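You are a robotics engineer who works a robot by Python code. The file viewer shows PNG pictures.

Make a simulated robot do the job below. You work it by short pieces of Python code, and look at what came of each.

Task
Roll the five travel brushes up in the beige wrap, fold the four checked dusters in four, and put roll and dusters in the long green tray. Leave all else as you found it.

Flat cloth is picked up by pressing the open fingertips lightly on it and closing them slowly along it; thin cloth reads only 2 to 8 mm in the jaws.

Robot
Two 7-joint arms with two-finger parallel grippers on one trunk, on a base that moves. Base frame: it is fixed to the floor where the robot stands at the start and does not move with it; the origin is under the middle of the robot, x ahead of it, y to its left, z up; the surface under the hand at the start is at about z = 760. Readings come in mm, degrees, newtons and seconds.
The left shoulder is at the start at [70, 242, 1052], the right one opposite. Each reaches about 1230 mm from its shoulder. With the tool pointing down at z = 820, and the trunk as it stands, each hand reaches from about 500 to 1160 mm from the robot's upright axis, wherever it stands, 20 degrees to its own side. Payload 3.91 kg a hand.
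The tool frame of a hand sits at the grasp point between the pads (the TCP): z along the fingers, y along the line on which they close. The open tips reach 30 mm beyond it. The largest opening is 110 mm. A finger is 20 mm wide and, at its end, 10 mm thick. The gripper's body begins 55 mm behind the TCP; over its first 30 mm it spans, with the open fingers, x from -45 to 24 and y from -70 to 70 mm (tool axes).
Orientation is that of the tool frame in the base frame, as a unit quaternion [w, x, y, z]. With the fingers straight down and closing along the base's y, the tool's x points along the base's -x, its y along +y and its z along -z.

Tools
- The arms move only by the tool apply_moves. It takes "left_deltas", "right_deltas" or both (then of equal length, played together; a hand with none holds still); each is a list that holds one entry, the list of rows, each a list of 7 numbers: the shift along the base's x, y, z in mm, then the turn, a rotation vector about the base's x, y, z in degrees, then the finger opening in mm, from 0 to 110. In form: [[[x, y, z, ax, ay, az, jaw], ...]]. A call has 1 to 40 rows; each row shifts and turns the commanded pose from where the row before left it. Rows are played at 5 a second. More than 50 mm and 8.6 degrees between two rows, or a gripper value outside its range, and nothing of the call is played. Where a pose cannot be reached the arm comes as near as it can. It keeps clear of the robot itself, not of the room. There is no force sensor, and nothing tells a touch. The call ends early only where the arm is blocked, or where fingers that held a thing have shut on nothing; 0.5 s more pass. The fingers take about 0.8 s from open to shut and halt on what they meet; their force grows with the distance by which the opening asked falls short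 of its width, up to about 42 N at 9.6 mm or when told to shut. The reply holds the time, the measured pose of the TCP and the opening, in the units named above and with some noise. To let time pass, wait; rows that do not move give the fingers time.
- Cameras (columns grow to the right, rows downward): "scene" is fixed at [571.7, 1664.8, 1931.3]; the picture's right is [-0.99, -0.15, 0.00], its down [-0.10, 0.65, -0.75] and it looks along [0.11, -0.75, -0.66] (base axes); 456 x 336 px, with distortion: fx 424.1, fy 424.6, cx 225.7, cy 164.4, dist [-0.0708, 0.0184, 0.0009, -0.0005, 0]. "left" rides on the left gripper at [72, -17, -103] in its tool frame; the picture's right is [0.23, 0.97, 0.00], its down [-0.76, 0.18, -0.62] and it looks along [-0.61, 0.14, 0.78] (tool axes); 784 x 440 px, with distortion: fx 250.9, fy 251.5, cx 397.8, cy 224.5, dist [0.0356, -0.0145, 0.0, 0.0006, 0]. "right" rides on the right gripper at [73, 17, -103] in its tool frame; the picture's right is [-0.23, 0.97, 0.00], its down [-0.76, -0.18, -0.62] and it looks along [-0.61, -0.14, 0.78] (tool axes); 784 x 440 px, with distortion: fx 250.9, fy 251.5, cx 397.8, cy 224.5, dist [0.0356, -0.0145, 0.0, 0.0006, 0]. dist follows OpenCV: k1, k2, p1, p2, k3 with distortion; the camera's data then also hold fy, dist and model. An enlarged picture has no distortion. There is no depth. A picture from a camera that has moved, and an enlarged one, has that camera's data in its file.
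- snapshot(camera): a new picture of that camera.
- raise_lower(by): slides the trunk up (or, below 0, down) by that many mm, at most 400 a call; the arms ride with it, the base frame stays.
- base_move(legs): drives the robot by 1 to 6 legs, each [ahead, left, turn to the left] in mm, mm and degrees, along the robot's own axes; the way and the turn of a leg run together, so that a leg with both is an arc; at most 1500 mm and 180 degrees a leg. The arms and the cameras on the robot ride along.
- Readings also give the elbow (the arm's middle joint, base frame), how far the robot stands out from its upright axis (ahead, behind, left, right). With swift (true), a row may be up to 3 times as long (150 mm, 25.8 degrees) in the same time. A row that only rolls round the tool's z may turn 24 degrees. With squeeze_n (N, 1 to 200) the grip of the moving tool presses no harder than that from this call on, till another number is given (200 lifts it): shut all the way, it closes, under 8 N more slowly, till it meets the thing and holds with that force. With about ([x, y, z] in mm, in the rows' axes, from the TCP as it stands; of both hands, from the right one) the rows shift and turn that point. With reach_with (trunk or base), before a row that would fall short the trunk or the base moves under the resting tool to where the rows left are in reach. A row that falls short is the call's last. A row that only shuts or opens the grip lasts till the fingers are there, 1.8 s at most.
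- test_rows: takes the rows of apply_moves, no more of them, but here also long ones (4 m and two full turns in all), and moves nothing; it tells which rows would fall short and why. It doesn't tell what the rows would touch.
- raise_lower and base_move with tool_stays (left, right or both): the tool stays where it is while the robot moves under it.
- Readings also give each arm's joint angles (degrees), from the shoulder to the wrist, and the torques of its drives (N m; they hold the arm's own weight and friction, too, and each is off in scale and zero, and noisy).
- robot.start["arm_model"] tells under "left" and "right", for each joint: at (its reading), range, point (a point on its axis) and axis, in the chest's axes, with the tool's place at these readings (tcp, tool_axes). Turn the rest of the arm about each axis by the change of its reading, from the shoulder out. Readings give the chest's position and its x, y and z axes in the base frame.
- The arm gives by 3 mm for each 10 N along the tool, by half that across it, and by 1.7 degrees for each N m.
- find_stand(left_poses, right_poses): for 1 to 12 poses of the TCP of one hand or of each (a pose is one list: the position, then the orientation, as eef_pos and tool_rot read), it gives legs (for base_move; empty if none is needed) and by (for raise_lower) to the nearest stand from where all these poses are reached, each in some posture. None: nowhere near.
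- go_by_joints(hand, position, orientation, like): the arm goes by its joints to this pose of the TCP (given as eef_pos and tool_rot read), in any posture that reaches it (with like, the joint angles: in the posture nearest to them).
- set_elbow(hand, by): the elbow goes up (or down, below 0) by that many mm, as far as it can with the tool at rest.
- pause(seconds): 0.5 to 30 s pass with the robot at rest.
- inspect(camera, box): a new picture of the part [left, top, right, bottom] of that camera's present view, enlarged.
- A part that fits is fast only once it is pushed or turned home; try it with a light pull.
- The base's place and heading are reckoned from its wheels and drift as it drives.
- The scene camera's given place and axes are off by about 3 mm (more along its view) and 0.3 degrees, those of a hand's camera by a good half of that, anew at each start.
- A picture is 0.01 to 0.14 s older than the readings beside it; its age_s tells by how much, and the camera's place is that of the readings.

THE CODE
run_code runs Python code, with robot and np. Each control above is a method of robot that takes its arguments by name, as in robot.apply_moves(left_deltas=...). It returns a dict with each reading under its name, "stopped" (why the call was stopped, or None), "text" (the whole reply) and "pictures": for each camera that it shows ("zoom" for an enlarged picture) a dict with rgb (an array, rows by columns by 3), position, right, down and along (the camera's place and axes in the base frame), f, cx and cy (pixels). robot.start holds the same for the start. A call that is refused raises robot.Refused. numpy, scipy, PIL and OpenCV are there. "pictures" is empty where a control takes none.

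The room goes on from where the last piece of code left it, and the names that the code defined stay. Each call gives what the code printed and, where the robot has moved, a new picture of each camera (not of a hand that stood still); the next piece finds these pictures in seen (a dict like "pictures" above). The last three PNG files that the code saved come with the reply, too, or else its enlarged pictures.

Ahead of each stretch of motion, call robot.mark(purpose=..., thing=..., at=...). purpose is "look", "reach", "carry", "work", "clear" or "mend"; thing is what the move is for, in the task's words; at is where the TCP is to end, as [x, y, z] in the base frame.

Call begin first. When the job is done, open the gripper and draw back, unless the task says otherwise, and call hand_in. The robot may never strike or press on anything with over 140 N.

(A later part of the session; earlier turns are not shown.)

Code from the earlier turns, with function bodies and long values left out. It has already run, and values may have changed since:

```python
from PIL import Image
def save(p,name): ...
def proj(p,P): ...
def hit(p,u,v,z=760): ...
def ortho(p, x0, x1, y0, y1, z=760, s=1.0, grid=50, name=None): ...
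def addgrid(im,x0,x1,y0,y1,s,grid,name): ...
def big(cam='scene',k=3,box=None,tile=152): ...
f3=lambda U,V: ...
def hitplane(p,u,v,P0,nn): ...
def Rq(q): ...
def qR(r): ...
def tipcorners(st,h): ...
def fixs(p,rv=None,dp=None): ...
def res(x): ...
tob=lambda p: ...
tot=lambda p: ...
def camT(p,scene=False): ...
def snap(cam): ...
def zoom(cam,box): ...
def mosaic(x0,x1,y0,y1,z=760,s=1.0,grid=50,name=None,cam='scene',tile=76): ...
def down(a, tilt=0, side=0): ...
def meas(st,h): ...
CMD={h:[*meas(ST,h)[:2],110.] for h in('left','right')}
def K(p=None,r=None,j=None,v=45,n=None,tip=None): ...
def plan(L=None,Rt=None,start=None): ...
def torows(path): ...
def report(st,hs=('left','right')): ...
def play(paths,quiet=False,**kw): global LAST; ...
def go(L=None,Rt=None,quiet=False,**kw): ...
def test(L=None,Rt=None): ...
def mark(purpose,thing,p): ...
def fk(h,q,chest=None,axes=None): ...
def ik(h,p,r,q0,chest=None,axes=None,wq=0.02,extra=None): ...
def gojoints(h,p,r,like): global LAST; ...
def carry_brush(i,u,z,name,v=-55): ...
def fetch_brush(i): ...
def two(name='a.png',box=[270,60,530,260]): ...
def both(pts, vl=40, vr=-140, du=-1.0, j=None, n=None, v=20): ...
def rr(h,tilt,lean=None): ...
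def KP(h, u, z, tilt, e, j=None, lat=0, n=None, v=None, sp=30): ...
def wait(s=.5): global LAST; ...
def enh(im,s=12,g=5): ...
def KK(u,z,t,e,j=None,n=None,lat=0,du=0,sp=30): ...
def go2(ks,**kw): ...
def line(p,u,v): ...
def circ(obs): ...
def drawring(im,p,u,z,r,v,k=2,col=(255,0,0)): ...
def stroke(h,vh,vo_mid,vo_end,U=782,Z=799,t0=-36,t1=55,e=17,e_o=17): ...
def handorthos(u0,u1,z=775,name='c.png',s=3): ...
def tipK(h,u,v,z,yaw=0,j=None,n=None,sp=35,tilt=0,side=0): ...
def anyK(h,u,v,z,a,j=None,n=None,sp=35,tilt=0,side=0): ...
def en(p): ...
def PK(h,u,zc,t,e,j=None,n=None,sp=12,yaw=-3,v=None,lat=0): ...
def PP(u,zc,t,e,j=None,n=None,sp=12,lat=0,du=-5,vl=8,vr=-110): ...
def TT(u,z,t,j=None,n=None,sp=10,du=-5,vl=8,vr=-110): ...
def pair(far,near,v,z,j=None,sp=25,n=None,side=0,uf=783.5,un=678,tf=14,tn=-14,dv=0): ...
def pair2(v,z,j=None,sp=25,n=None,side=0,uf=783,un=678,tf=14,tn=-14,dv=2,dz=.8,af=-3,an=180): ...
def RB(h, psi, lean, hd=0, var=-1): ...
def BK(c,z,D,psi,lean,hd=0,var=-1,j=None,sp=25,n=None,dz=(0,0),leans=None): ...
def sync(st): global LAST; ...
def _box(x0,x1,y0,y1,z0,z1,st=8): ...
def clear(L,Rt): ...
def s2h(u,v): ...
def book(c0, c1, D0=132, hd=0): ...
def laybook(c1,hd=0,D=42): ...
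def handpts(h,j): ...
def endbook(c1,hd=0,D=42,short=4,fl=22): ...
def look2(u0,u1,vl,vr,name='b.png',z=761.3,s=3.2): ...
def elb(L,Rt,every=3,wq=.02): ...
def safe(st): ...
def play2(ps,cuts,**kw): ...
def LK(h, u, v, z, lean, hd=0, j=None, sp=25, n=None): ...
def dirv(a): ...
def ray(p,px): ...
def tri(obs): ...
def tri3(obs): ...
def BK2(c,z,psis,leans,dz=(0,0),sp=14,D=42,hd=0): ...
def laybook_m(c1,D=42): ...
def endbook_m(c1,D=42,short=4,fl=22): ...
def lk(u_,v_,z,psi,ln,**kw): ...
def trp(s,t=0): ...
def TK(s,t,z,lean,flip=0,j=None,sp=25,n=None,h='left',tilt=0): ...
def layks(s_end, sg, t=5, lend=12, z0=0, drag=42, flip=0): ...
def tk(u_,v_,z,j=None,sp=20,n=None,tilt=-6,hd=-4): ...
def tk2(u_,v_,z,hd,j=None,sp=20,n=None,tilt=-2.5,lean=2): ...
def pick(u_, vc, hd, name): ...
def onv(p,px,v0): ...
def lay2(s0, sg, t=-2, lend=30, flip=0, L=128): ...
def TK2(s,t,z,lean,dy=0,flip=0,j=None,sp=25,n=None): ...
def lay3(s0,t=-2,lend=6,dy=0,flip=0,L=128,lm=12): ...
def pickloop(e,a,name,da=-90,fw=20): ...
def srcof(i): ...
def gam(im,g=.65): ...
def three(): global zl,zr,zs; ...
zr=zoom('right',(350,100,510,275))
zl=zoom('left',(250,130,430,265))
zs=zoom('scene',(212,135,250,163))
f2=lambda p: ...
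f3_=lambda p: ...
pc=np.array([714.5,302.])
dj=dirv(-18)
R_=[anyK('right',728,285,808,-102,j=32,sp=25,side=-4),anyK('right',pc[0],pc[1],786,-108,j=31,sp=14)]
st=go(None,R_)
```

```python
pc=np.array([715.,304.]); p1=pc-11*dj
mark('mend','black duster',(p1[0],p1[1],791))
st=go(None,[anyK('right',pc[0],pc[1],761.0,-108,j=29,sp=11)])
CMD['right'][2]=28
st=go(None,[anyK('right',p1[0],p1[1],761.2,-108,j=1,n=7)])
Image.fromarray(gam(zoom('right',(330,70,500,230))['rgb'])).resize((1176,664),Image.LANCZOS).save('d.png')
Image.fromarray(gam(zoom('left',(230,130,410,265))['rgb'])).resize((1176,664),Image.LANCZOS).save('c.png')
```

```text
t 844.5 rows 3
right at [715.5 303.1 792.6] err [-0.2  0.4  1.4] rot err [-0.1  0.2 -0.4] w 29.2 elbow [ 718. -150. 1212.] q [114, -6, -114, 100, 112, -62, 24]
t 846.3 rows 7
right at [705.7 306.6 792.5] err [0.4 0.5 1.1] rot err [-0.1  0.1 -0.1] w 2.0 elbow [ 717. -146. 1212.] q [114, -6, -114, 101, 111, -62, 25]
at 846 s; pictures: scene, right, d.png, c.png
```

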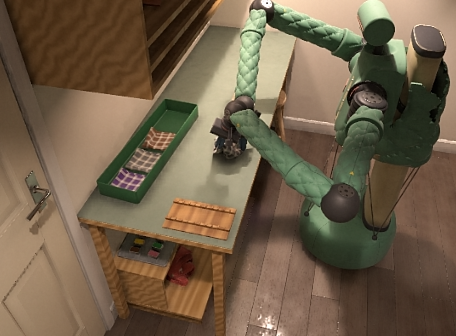

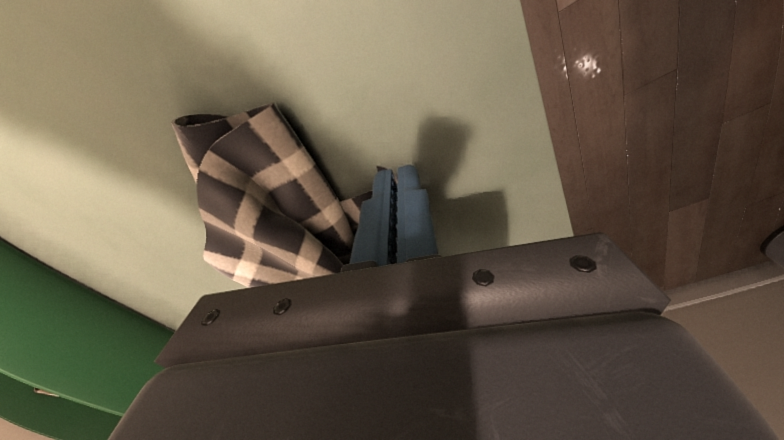

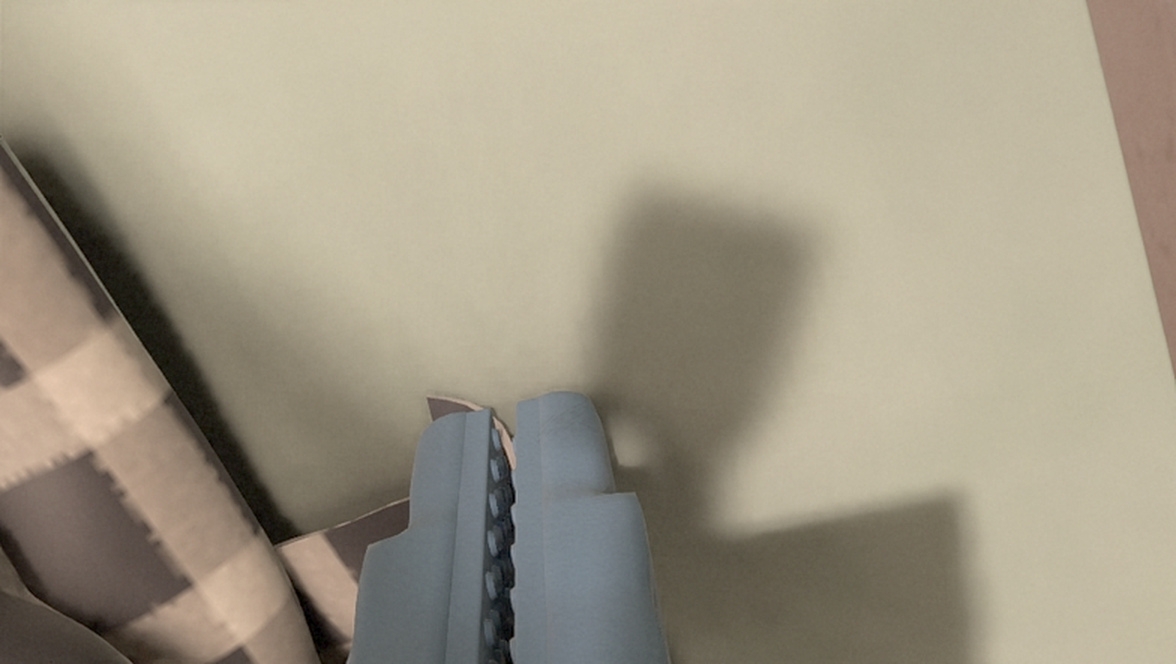

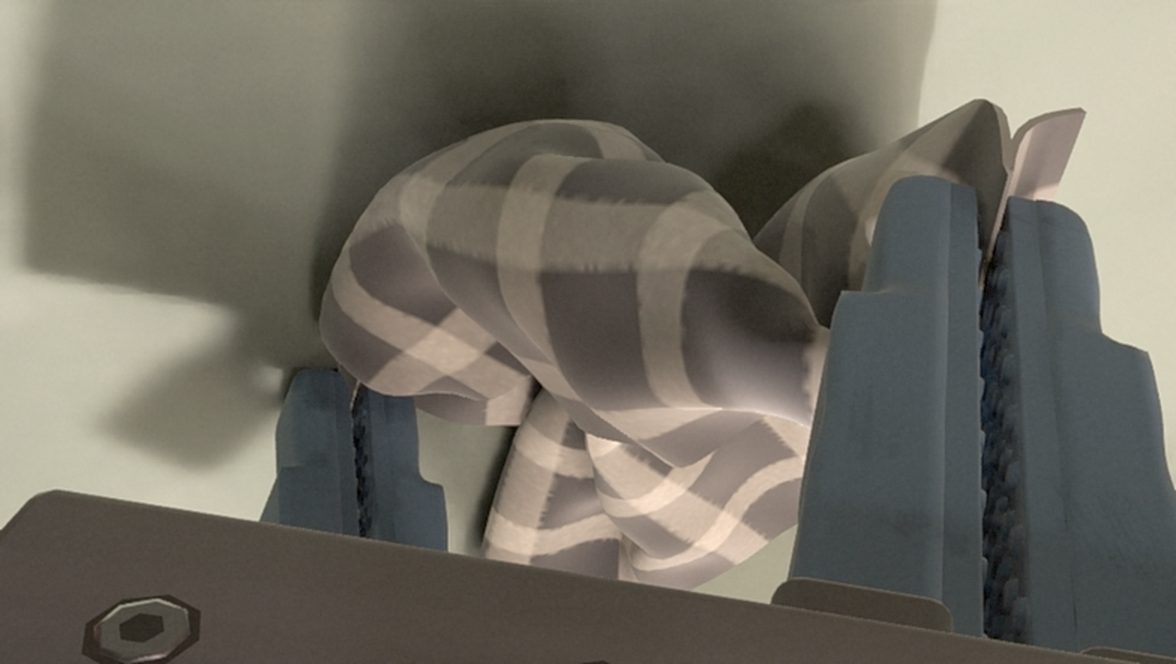

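```python
L_=[anyK('left',770,445,880,90,tilt=-20,side=10,sp=12),anyK('left',735,430,925,90,tilt=-12,side=8,sp=25),anyK('left',690,408,975,90,tilt=-4,side=8,sp=25),anyK('left',668,400,1000,90,tilt=0,side=8,sp=15)]
R_=[anyK('right',703,298,790,-106,sp=14),anyK('right',692,252,875,-98,side=-5,sp=28),anyK('right',677,212,965,-92,side=-8,sp=28),anyK('right',668,197,1000,-90,side=-8,sp=15)]
tab=[(668,982,0,10),(688,962,2,14),(735,915,5,22),(795,848,8,24),(850,795,12,20),(880,768,12,12)]
LL=[anyK('left',u_,400,z_,90,tilt=t_,side=6,sp=s_) for u_,z_,t_,s_ in tab]; RR=[anyK('right',u_,192,z_,-90,tilt=t_,side=-6,sp=s_) for u_,z_,t_,s_ in tab]
test(L_+LL,R_+RR); clear(L_+LL,R_+RR); elb(L_+LL,R_+RR,every=3)
```

```text
30 every row is in reach
gap [36, 40, 46, 58, 74, 90, 102, 110, 118, 124, 129, 133, 136, 135, 132, 131, 131, 131, 131, 131, 131, 130, 130, 130, 130, 129, 129, 129, 129, 129, 129]
low [761, 772, 787, 806, 830, 856, 882, 909, 936, 959, 977, 993, 998, 989, 978, 969, 958, 944, 928, 911, 893, 875, 857, 841, 825, 811, 798, 788, 778, 770, 764]
left 0 [769. 447. 897.] elbow [ 302.  780. 1017.] wrist [ 698.  478. 1071.] [97, 84, -89, 126, 87, -73, -46] 0.0
left 3 [754. 446. 915.] elbow [ 304.  779. 1020.] wrist [ 695.  476. 1093.] [98, 84, -88, 126, 92, -78, -46] 0.0
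left 6 [726. 430. 958.] elbow [ 320.  776. 1031.] wrist [ 688.  456. 1142.] [102, 82, -86, 127, 99, -88, -44] 0.0
left 9 [ 691.  411. 1001.] elbow [ 333.  773. 1043.] wrist [ 675.  437. 1188.] [106, 80, -83, 127, 108, -97, -41] 0.0
left 12 [ 668.  401. 1029.] elbow [ 342.  770. 1052.] wrist [ 668.  427. 1217.] [108, 79, -82, 127, 114, -102, -38] 0.0
left 15 [ 678.  401. 1000.] elbow [ 351.  768. 1048.] wrist [ 682.  420. 1189.] [106, 78, -84, 127, 111, -101, -38] 0.0
left 18 [723. 401. 959.] elbow [ 383.  759. 1045.] wrist [ 736.  420. 1148.] [102, 75, -87, 123, 108, -99, -41] 0.0
left 21 [772. 401. 907.] elbow [ 419.  747. 1036.] wrist [ 794.  420. 1094.] [98, 71, -90, 117, 105, -97, -44] 0.0
left 24 [819. 400. 858.] elbow [ 458.  730. 1025.] wrist [ 850.  420. 1044.] [95, 67, -92, 110, 103, -95, -47] 0.0
left 27 [860. 400. 820.] elbow [ 493.  711. 1015.] wrist [ 900.  420. 1005.] [92, 63, -93, 103, 103, -94, -50] 0.0
left 30 [886. 400. 797.] elbow [ 512.  700. 1008.] wrist [926. 420. 982.] [91, 61, -94, 100, 102, -93, -52] 0.0
right 0 [705. 306. 791.] elbow [ 718. -142. 1205.] wrist [705. 306. 981.] [113, -6, -114, 100, 111, -62, 24] 0.0
right 3 [702. 289. 836.] elbow [ 714. -173. 1228.] wrist [ 702.  285. 1026.] [116, -3, -111, 102, 113, -63, 20] 0.0
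right 6 [692. 244. 913.] elbow [ 703. -248. 1260.] wrist [ 692.  227. 1102.] [119, 5, -106, 109, 114, -65, 13] 0.0
right 9 [679. 209. 990.] elbow [ 684. -306. 1286.] wrist [ 679.  183. 1178.] [122, 11, -101, 112, 118, -68, 7] 0.0
right 12 [ 669.  191. 1030.] elbow [ 672. -329. 1299.] wrist [ 669.  165. 1218.] [124, 14, -98, 113, 120, -71, 4] 0.0
right 15 [ 679.  188. 1000.] elbow [ 681. -324. 1286.] wrist [ 683.  168. 1189.] [122, 13, -100, 112, 120, -71, 3] 0.0
right 18 [723. 188. 960.] elbow [ 702. -322. 1248.] wrist [ 737.  168. 1148.] [118, 13, -103, 108, 119, -71, -2] 0.0
right 21 [773. 188. 907.] elbow [ 723. -315. 1205.] wrist [ 795.  168. 1095.] [113, 12, -105, 103, 118, -71, -7] 0.0
right 24 [820. 188. 858.] elbow [ 739. -306. 1162.] wrist [ 851.  168. 1045.] [108, 11, -107, 96, 117, -71, -13] 0.0
right 27 [861. 188. 821.] elbow [ 750. -294. 1126.] wrist [ 901.  168. 1006.] [104, 10, -108, 90, 118, -73, -18] 0.0
right 30 [887. 188. 797.] elbow [ 755. -285. 1107.] wrist [926. 168. 982.] [102, 9, -109, 86, 117, -73, -21] 0.0
at 846 s; pictures: scene
```

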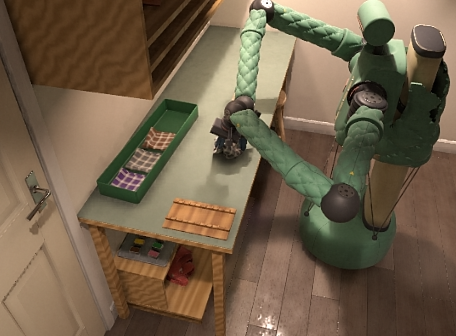

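```python
mark('mend','black duster',(668,400,1030))
st=play2(plan(L_,R_),[7])
sc=snap('scene'); uv=proj(sc,np.array([[668,300,890.]]))[0]
zs=zoom('scene',(uv[0]-45,uv[1]-40,uv[0]+45,uv[1]+40)); Image.fromarray(gam(zs['rgb'])).resize((1140,835),Image.LANCZOS).save('e.png')
Image.fromarray(gam(zoom('left',(220,0,600,270))['rgb'])).resize((1176,664),Image.LANCZOS).save('c.png')
Image.fromarray(gam(zoom('right',(200,0,580,270))['rgb'])).resize((1176,664),Image.LANCZOS).save('d.png')
```

```text
t 848.3 rows 7
left at [714.  425.9 972.2] err [-0.7  2.1  0.4] rot err [ 0.1 -0.1 -0. ] w 2.0 elbow [ 320.  775. 1035.] q [103, 82, -84, 128, 102, -92, -43]
right at [688.2 232.9 937.6] err [ 0.5  0.9 -0.6] rot err [-0.   0.2 -0.1] w 2.0 elbow [ 695. -272. 1276.] q [121, 8, -104, 111, 115, -65, 12]
t 849.7 rows 5
left at [ 666.6  403.2 1030.7] err [-1.4  1.6  1.3] rot err [-0.   0.  -0.2] w 2.0 elbow [ 337.  770. 1057.] q [111, 80, -84, 128, 115, -102, -38]
right at [ 668.5  191.6 1030.4] err [-0.2  0.   0.5] rot err [-0.2  0.2 -0.2] w 2.0 elbow [ 670. -333. 1302.] q [124, 14, -98, 114, 120, -71, 5]
at 851 s; pictures: scene, right, left, e.png, c.png, d.png
```

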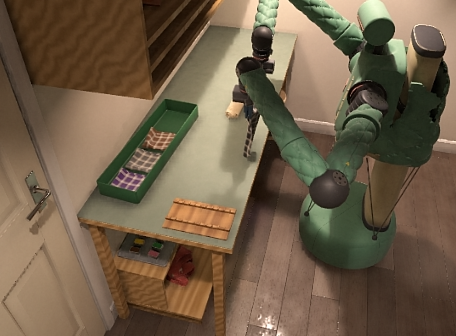

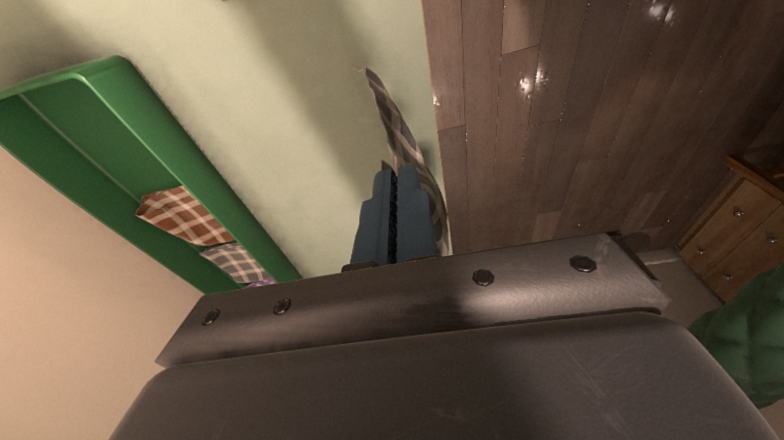

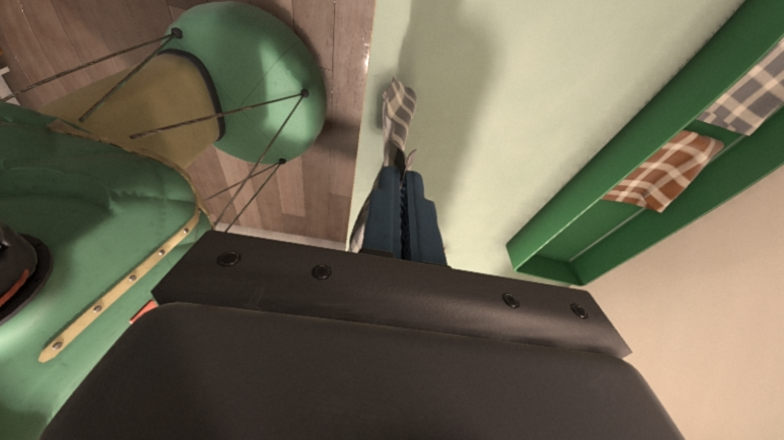

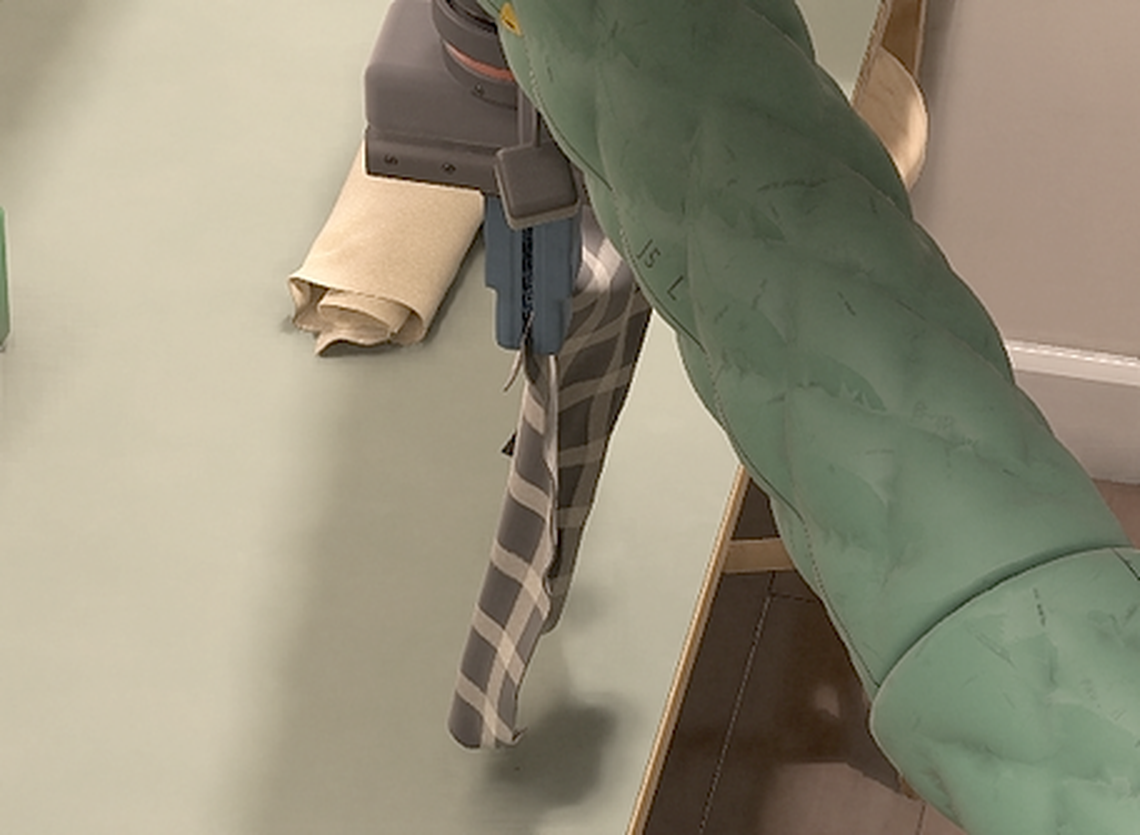

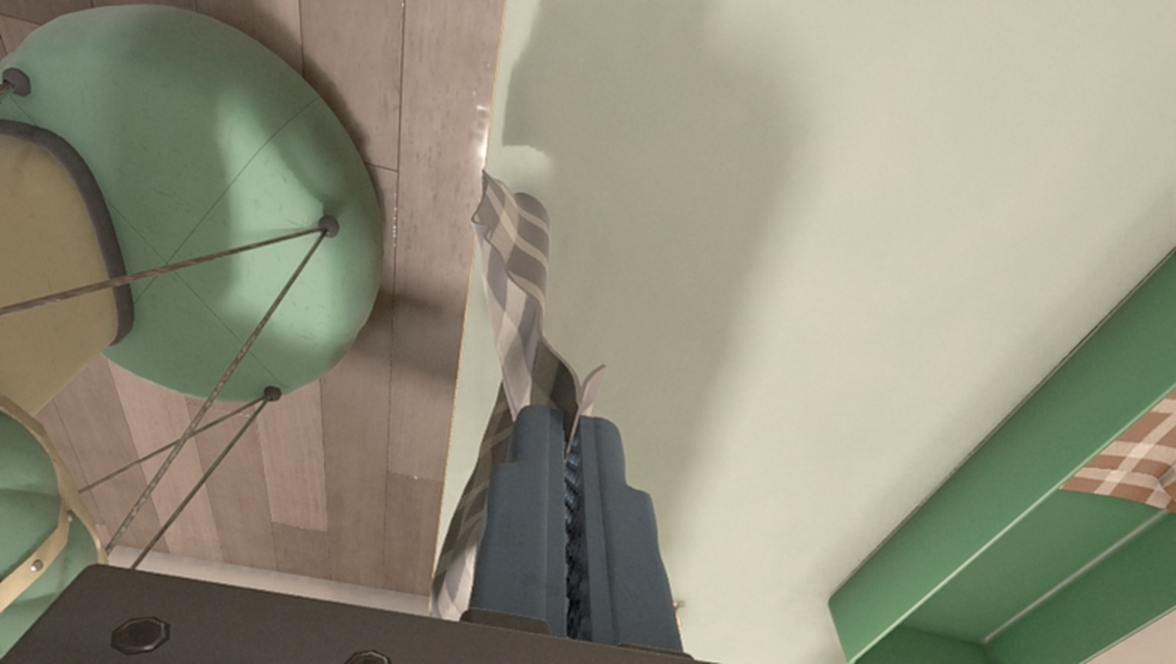

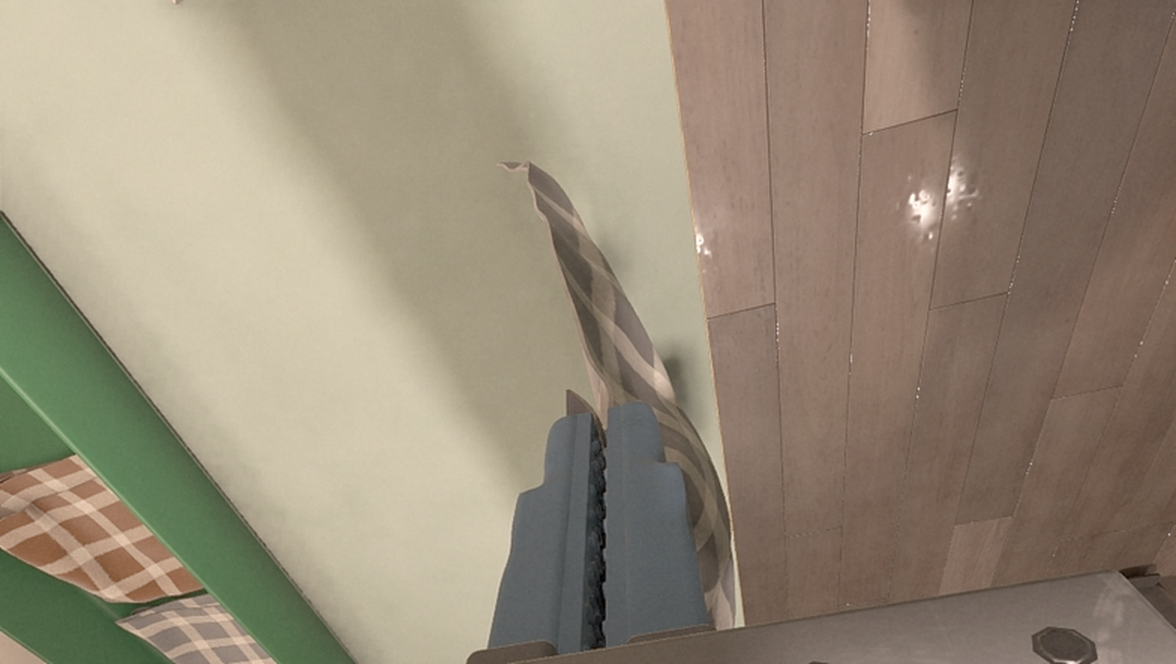

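```python
mark('mend','black duster',(645,410,1028))
L_=[anyK('left',645,407,999,90,side=7,sp=7)]; R_=[anyK('right',645,190,999,-90,side=-7,sp=7)]
test(L_,R_)
st=go(L_,R_); safe(st)
def hang(u_=645):
    sc=snap('scene'); uv=proj(sc,np.array([[u_,300,880.]]))[0]
    zs=zoom('scene',(uv[0]-40,uv[1]-35,uv[0]+40,uv[1]+35)); Image.fromarray(gam(zs['rgb'])).resize((1140,835),Image.LANCZOS).save('e.png')
    Image.fromarray(gam(zoom('left',(250,30,560,260))['rgb'])).resize((1176,664),Image.LANCZOS).save('c.png')
    Image.fromarray(gam(zoom('right',(240,30,550,260))['rgb'])).resize((1176,664),Image.LANCZOS).save('d.png')
hang()
```

```text
4 every row is in reach
t 851.7 rows 4
left at [ 644.4  409.9 1029.7] err [-0.6  1.8  1.2] rot err [-0.2  0.1 -0.2] w 2.0 elbow [ 319.  774. 1051.] q [111, 82, -83, 130, 115, -103, -38]
right at [ 645.4  185.4 1028.7] err [-0.3  0.3 -0.3] rot err [ 0.2  0.1 -0.3] w 2.0 elbow [ 663. -335. 1311.] q [125, 14, -98, 116, 121, -70, 7]
at 853 s; pictures: scene, right, left, e.png, c.png, d.png
```

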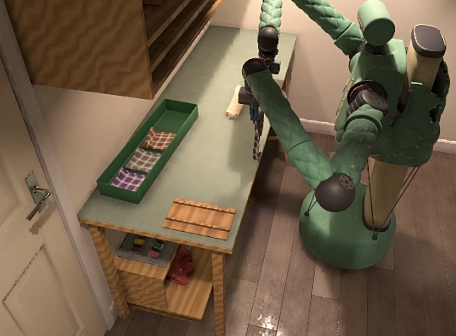

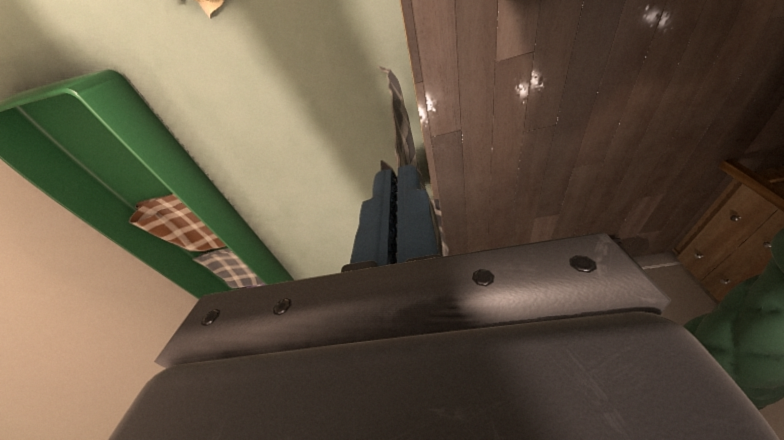

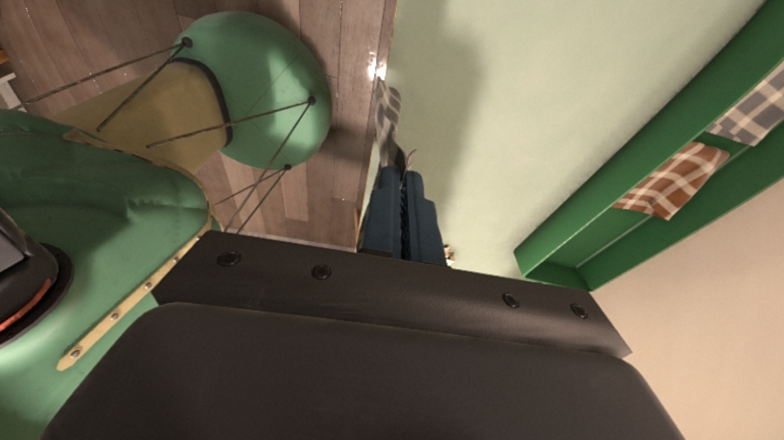

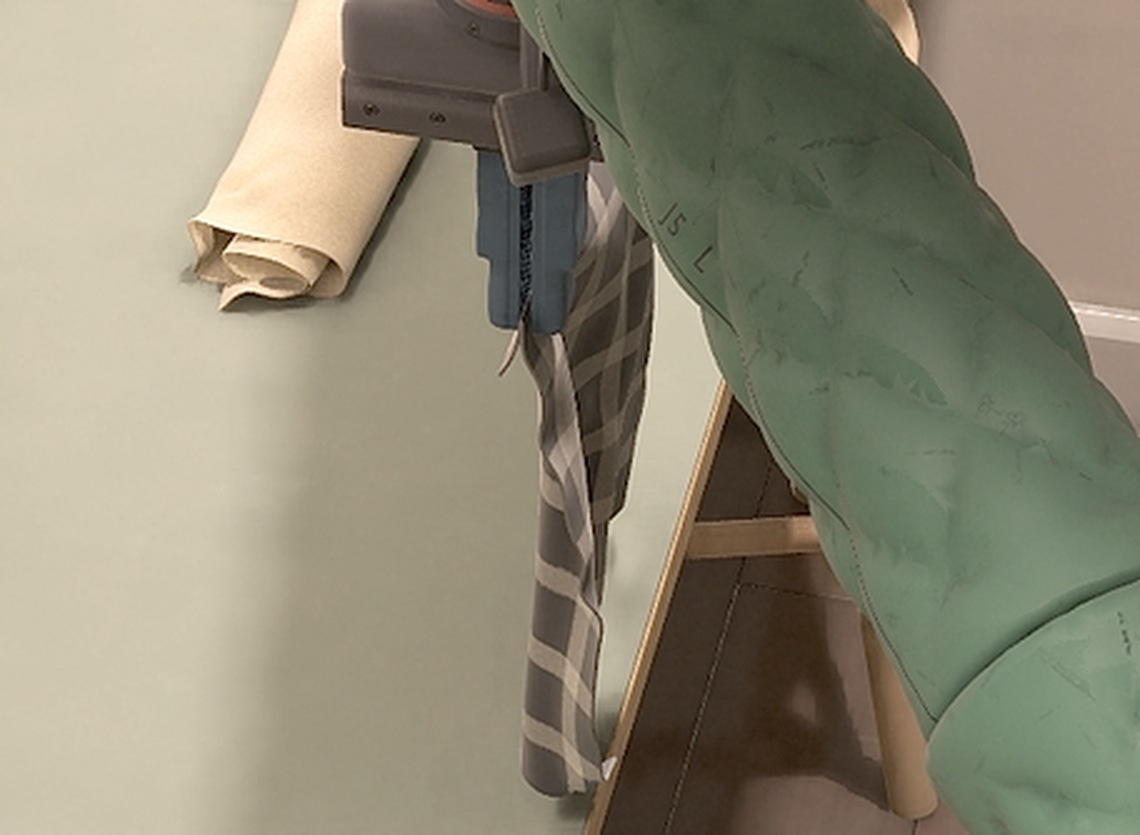

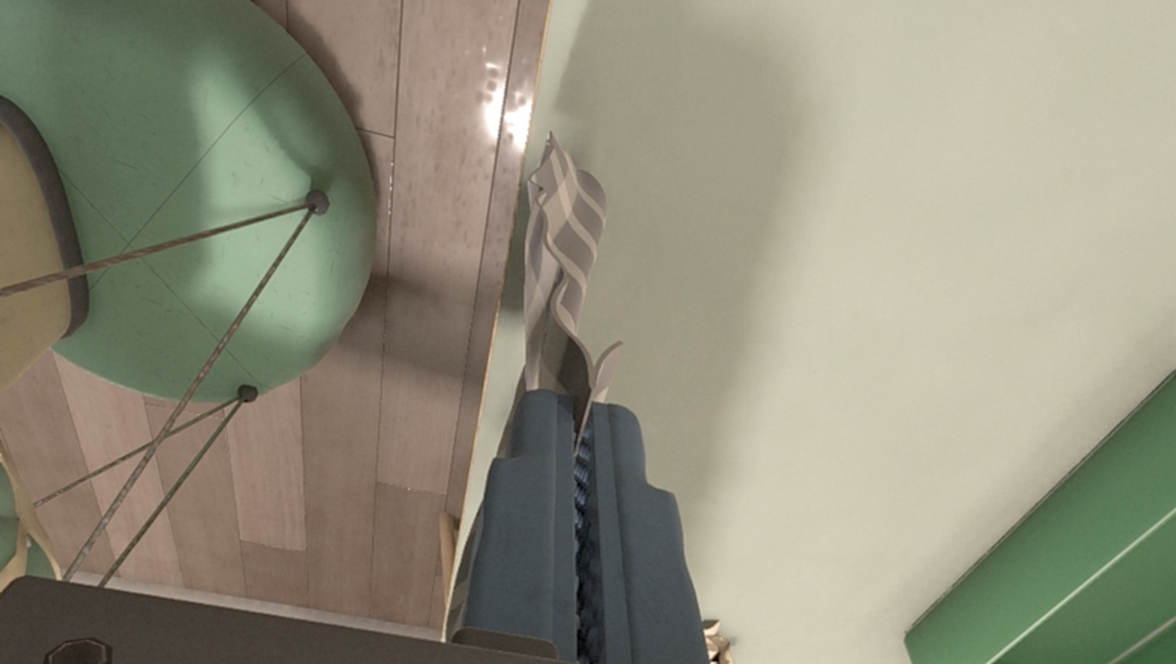

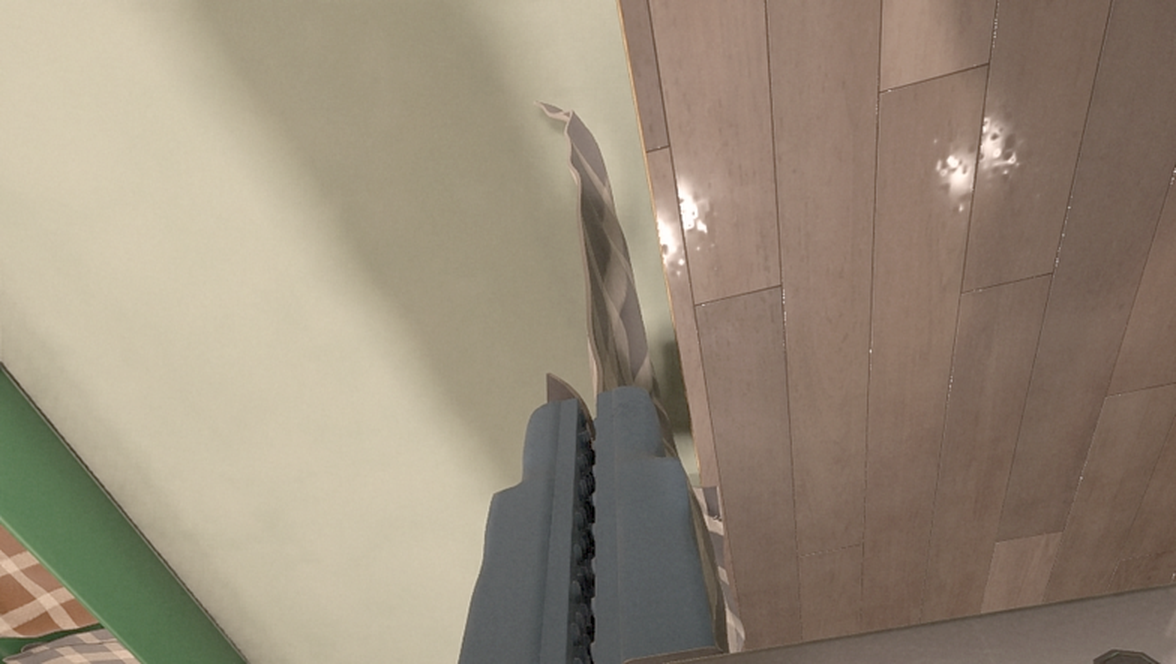

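```python
tab=[(612,992,3,12),(603,958,4,12),(640,925,5,16),(715,880,5,24),(790,828,6,24),(852,787,7,20),(884,766.5,7,10)]
LL=[anyK('left',u_,408,z_,90,tilt=t_,side=max(2,7-i_),sp=s_) for i_,(u_,z_,t_,s_) in enumerate(tab)]; RR=[anyK('right',u_,187,z_,-90,tilt=t_,side=-max(2,7-i_),sp=s_) for i_,(u_,z_,t_,s_) in enumerate(tab)]
test(LL,RR); elb(LL,RR,every=4)
```

```text
24 every row is in reach
left 0 [ 645.  408. 1028.] elbow [ 320.  773. 1050.] wrist [ 645.  431. 1217.] [110, 82, -83, 129, 114, -103, -38] 0.0
left 4 [ 608.  409. 1010.] elbow [ 296.  778. 1041.] wrist [ 620.  430. 1198.] [110, 84, -84, 133, 116, -104, -37] 0.0
left 8 [629. 408. 963.] elbow [ 308.  776. 1036.] wrist [ 645.  425. 1152.] [106, 83, -87, 133, 111, -101, -38] 0.0
left 12 [707. 408. 916.] elbow [ 365.  764. 1038.] wrist [ 724.  421. 1105.] [102, 77, -91, 125, 105, -97, -41] 0.0
left 16 [786. 407. 862.] elbow [ 426.  743. 1032.] wrist [ 806.  417. 1051.] [97, 71, -94, 116, 100, -94, -45] 0.0
left 20 [854. 406. 818.] elbow [ 480.  717. 1024.] wrist [ 877.  413. 1006.] [94, 64, -96, 107, 98, -92, -48] 0.0
left 24 [888. 406. 796.] elbow [ 504.  703. 1018.] wrist [911. 413. 984.] [93, 61, -96, 102, 97, -90, -51] 0.0
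right 0 [ 646.  185. 1029.] elbow [ 666. -330. 1307.] wrist [ 646.  162. 1218.] [125, 14, -98, 115, 121, -71, 6] 0.0
right 4 [ 609.  182. 1010.] elbow [ 670. -327. 1301.] wrist [ 620.  161. 1199.] [124, 13, -98, 118, 123, -69, 9] 0.0
right 8 [630. 183. 964.] elbow [ 688. -318. 1276.] wrist [ 646.  166. 1153.] [121, 12, -101, 117, 120, -68, 7] 0.0
right 12 [708. 184. 917.] elbow [ 709. -313. 1236.] wrist [ 724.  170. 1105.] [116, 12, -105, 110, 117, -69, 0] 0.0
right 16 [787. 184. 863.] elbow [ 730. -301. 1190.] wrist [ 807.  174. 1051.] [111, 11, -109, 101, 115, -70, -7] 0.0
right 20 [855. 185. 818.] elbow [ 744. -283. 1150.] wrist [ 878.  178. 1007.] [107, 9, -111, 92, 115, -72, -14] 0.0
right 24 [888. 185. 796.] elbow [ 750. -273. 1130.] wrist [912. 178. 985.] [105, 8, -112, 87, 114, -72, -18] 0.0
at 855 s; pictures: scene
```

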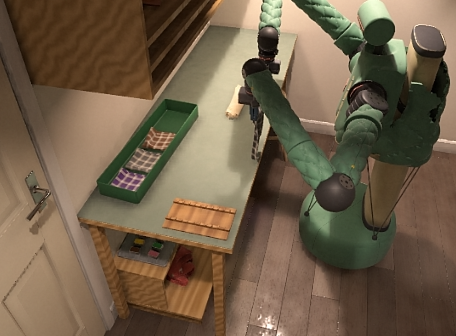

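```python
mark('mend','black duster',(888,408,796))
st=play2(plan(LL,RR),[14])
a1=ortho(snap('left'),620,930,270,460,z=762,s=3,grid=10); b1=ortho(snap('right'),620,930,140,330,z=762,s=3,grid=10)
Image.fromarray(gam(np.hstack([a1,b1]),.8)).save('b.png')
zs=zoom('scene',(180,115,260,175)); Image.fromarray(gam(zs['rgb'])).resize((1140,835),Image.LANCZOS).save('e.png')
```

```text
t 858.0 rows 14
left at [746.6 408.3 889.5] err [-0.9  1.   0.1] rot err [ 0.  -0.1 -0.2] w 2.0 elbow [ 391.  756. 1038.] q [100, 75, -92, 122, 102, -96, -42]
right at [747.6 184.2 889.3] err [-0.6  0.4 -0.6] rot err [-0.1 -0.1 -0.1] w 2.0 elbow [ 718. -312. 1222.] q [115, 12, -107, 108, 116, -69, -2]
t 860.5 rows 10
left at [886.2 407.9 797. ] err [-1.4  1.5  1. ] rot err [-0.  -0.2 -0.2] w 2.0 elbow [ 498.  708. 1023.] q [95, 62, -97, 104, 97, -90, -50]
right at [888.  184.7 796.2] err [-0.4  0.  -0.3] rot err [ 0.1 -0.1 -0.3] w 2.0 elbow [ 749. -282. 1137.] q [106, 8, -111, 89, 114, -72, -16]
at 861 s; pictures: scene, right, left, b.png, e.png
```

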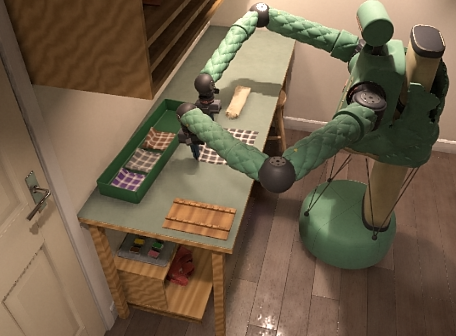

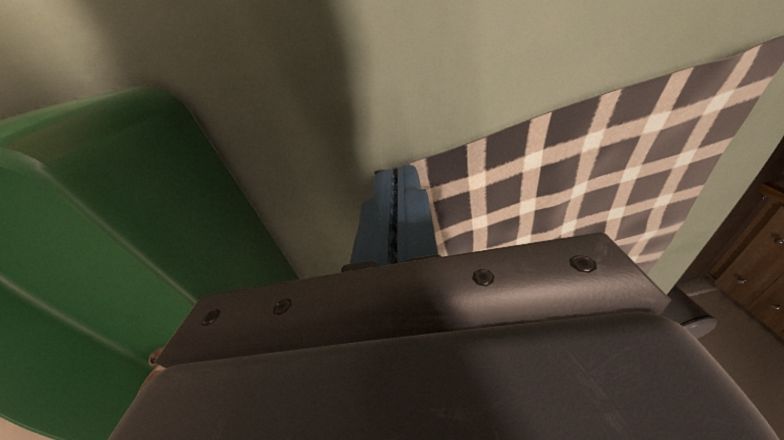

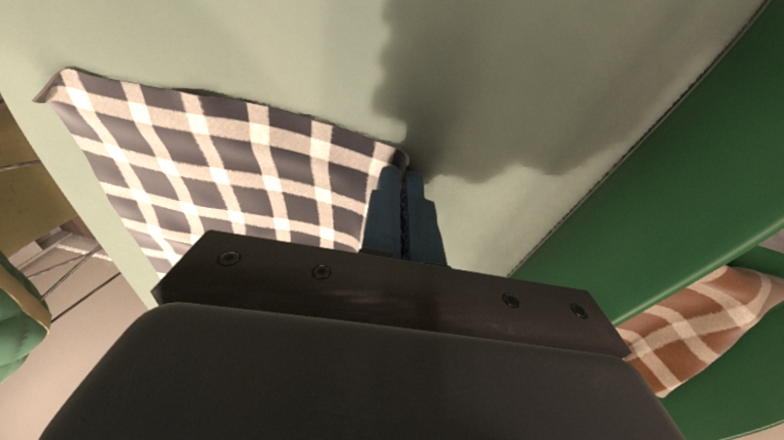

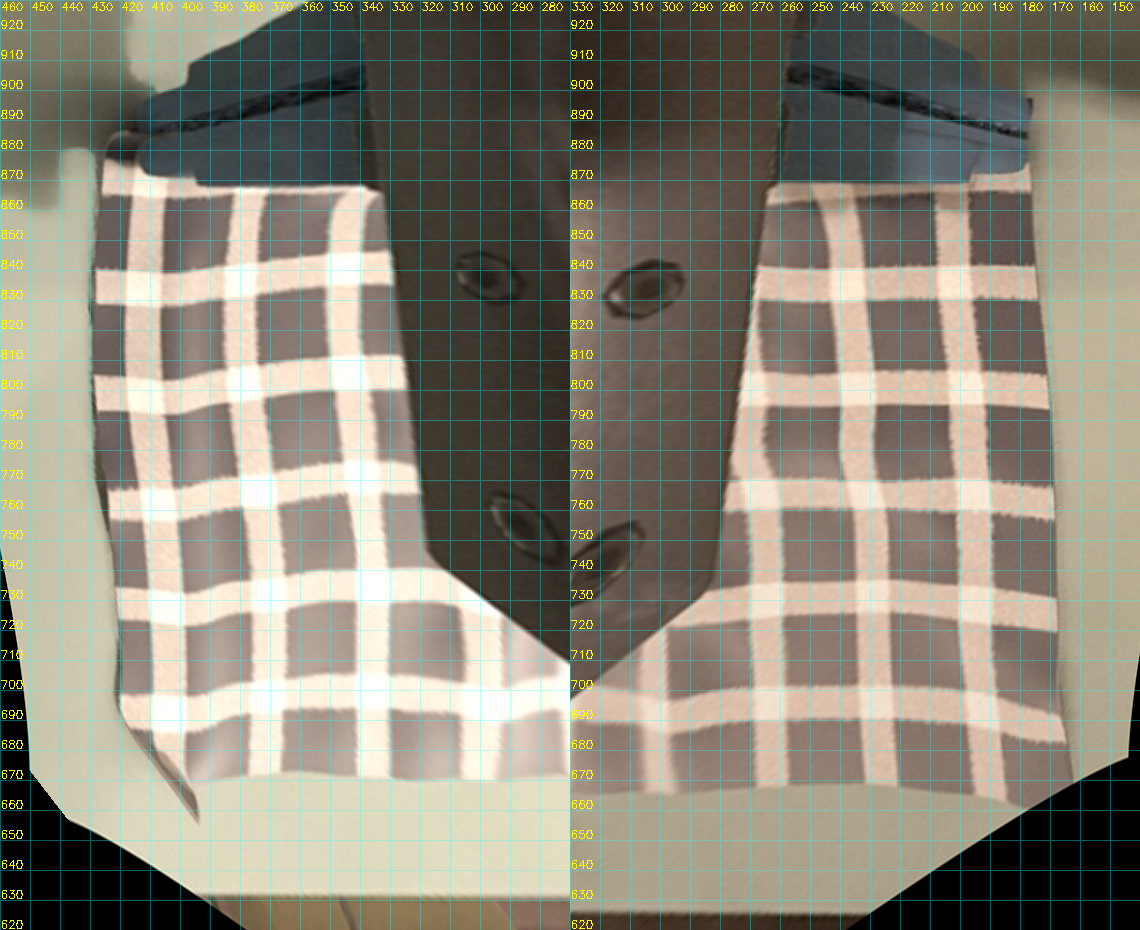

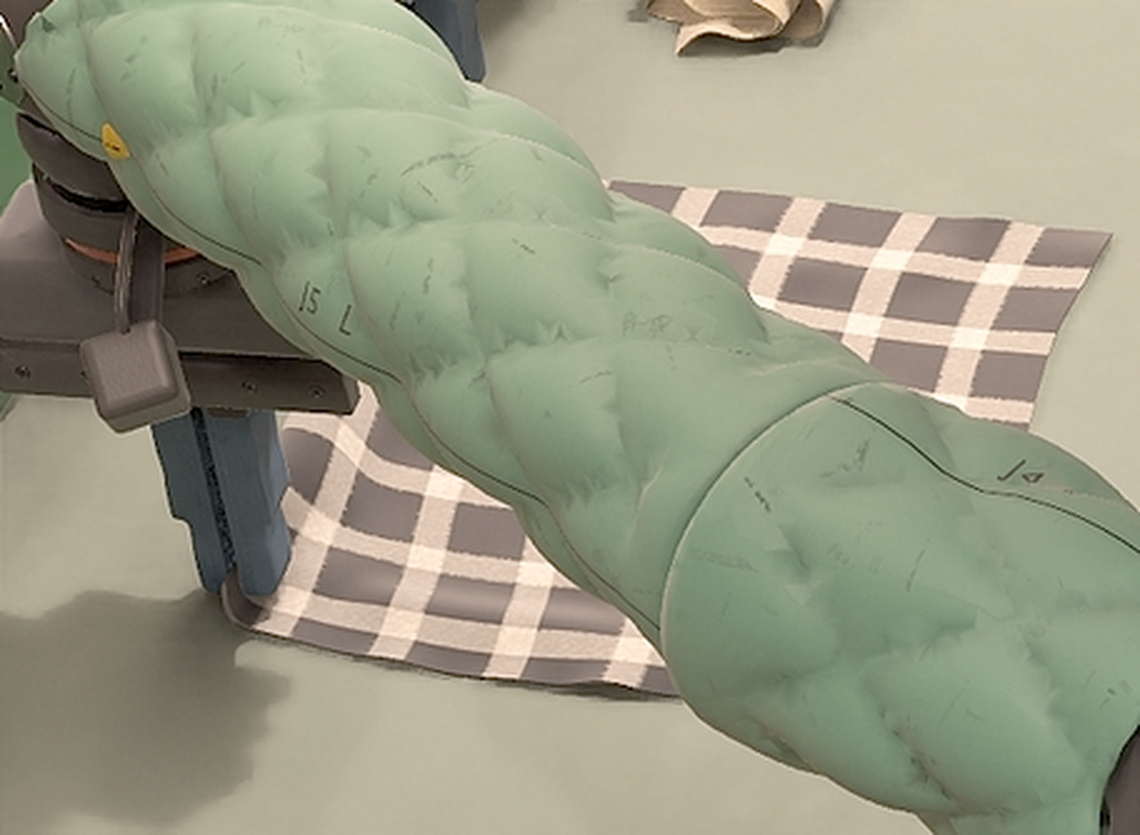

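```python
mark('clear','black duster',(900,408,815))
LL=[anyK('left',885,408,761.5,90,tilt=3,side=0,sp=5),anyK('left',900,408,761.5,90,tilt=2,j=32,n=4),anyK('left',902,408,786,90,j=36,sp=12)]
RR=[anyK('right',885,187,760.8,-90,tilt=3,side=0,sp=5),anyK('right',900,187,760.8,-90,tilt=2,j=32,n=4),anyK('right',902,187,786,-90,j=36,sp=12)]
st=go(LL,RR); safe(st)
a1=ortho(snap('left'),620,950,270,460,z=762,s=3,grid=10); b1=ortho(snap('right'),620,950,140,330,z=762,s=3,grid=10)
Image.fromarray(gam(np.hstack([a1,b1]),.8)).save('b.png')
zs=zoom('scene',(180,115,260,175)); Image.fromarray(gam(zs['rgb'])).resize((1140,835),Image.LANCZOS).save('e.png')
```

```text
t 862.6 rows 8
left at [900.9 406.4 816.4] err [-1.1  1.   0.7] rot err [ 0.  -0.2 -0.2] w 36.0 elbow [ 495.  709. 1030.] q [95, 63, -96, 106, 92, -88, -48]
right at [903.1 185.8 815.7] err [ 0.4  0.1 -0.5] rot err [-0.2  0.1 -0.3] w 35.7 elbow [ 743. -270. 1166.] q [109, 7, -113, 89, 109, -71, -14]
at 863 s; pictures: scene, right, left, b.png, e.png
```

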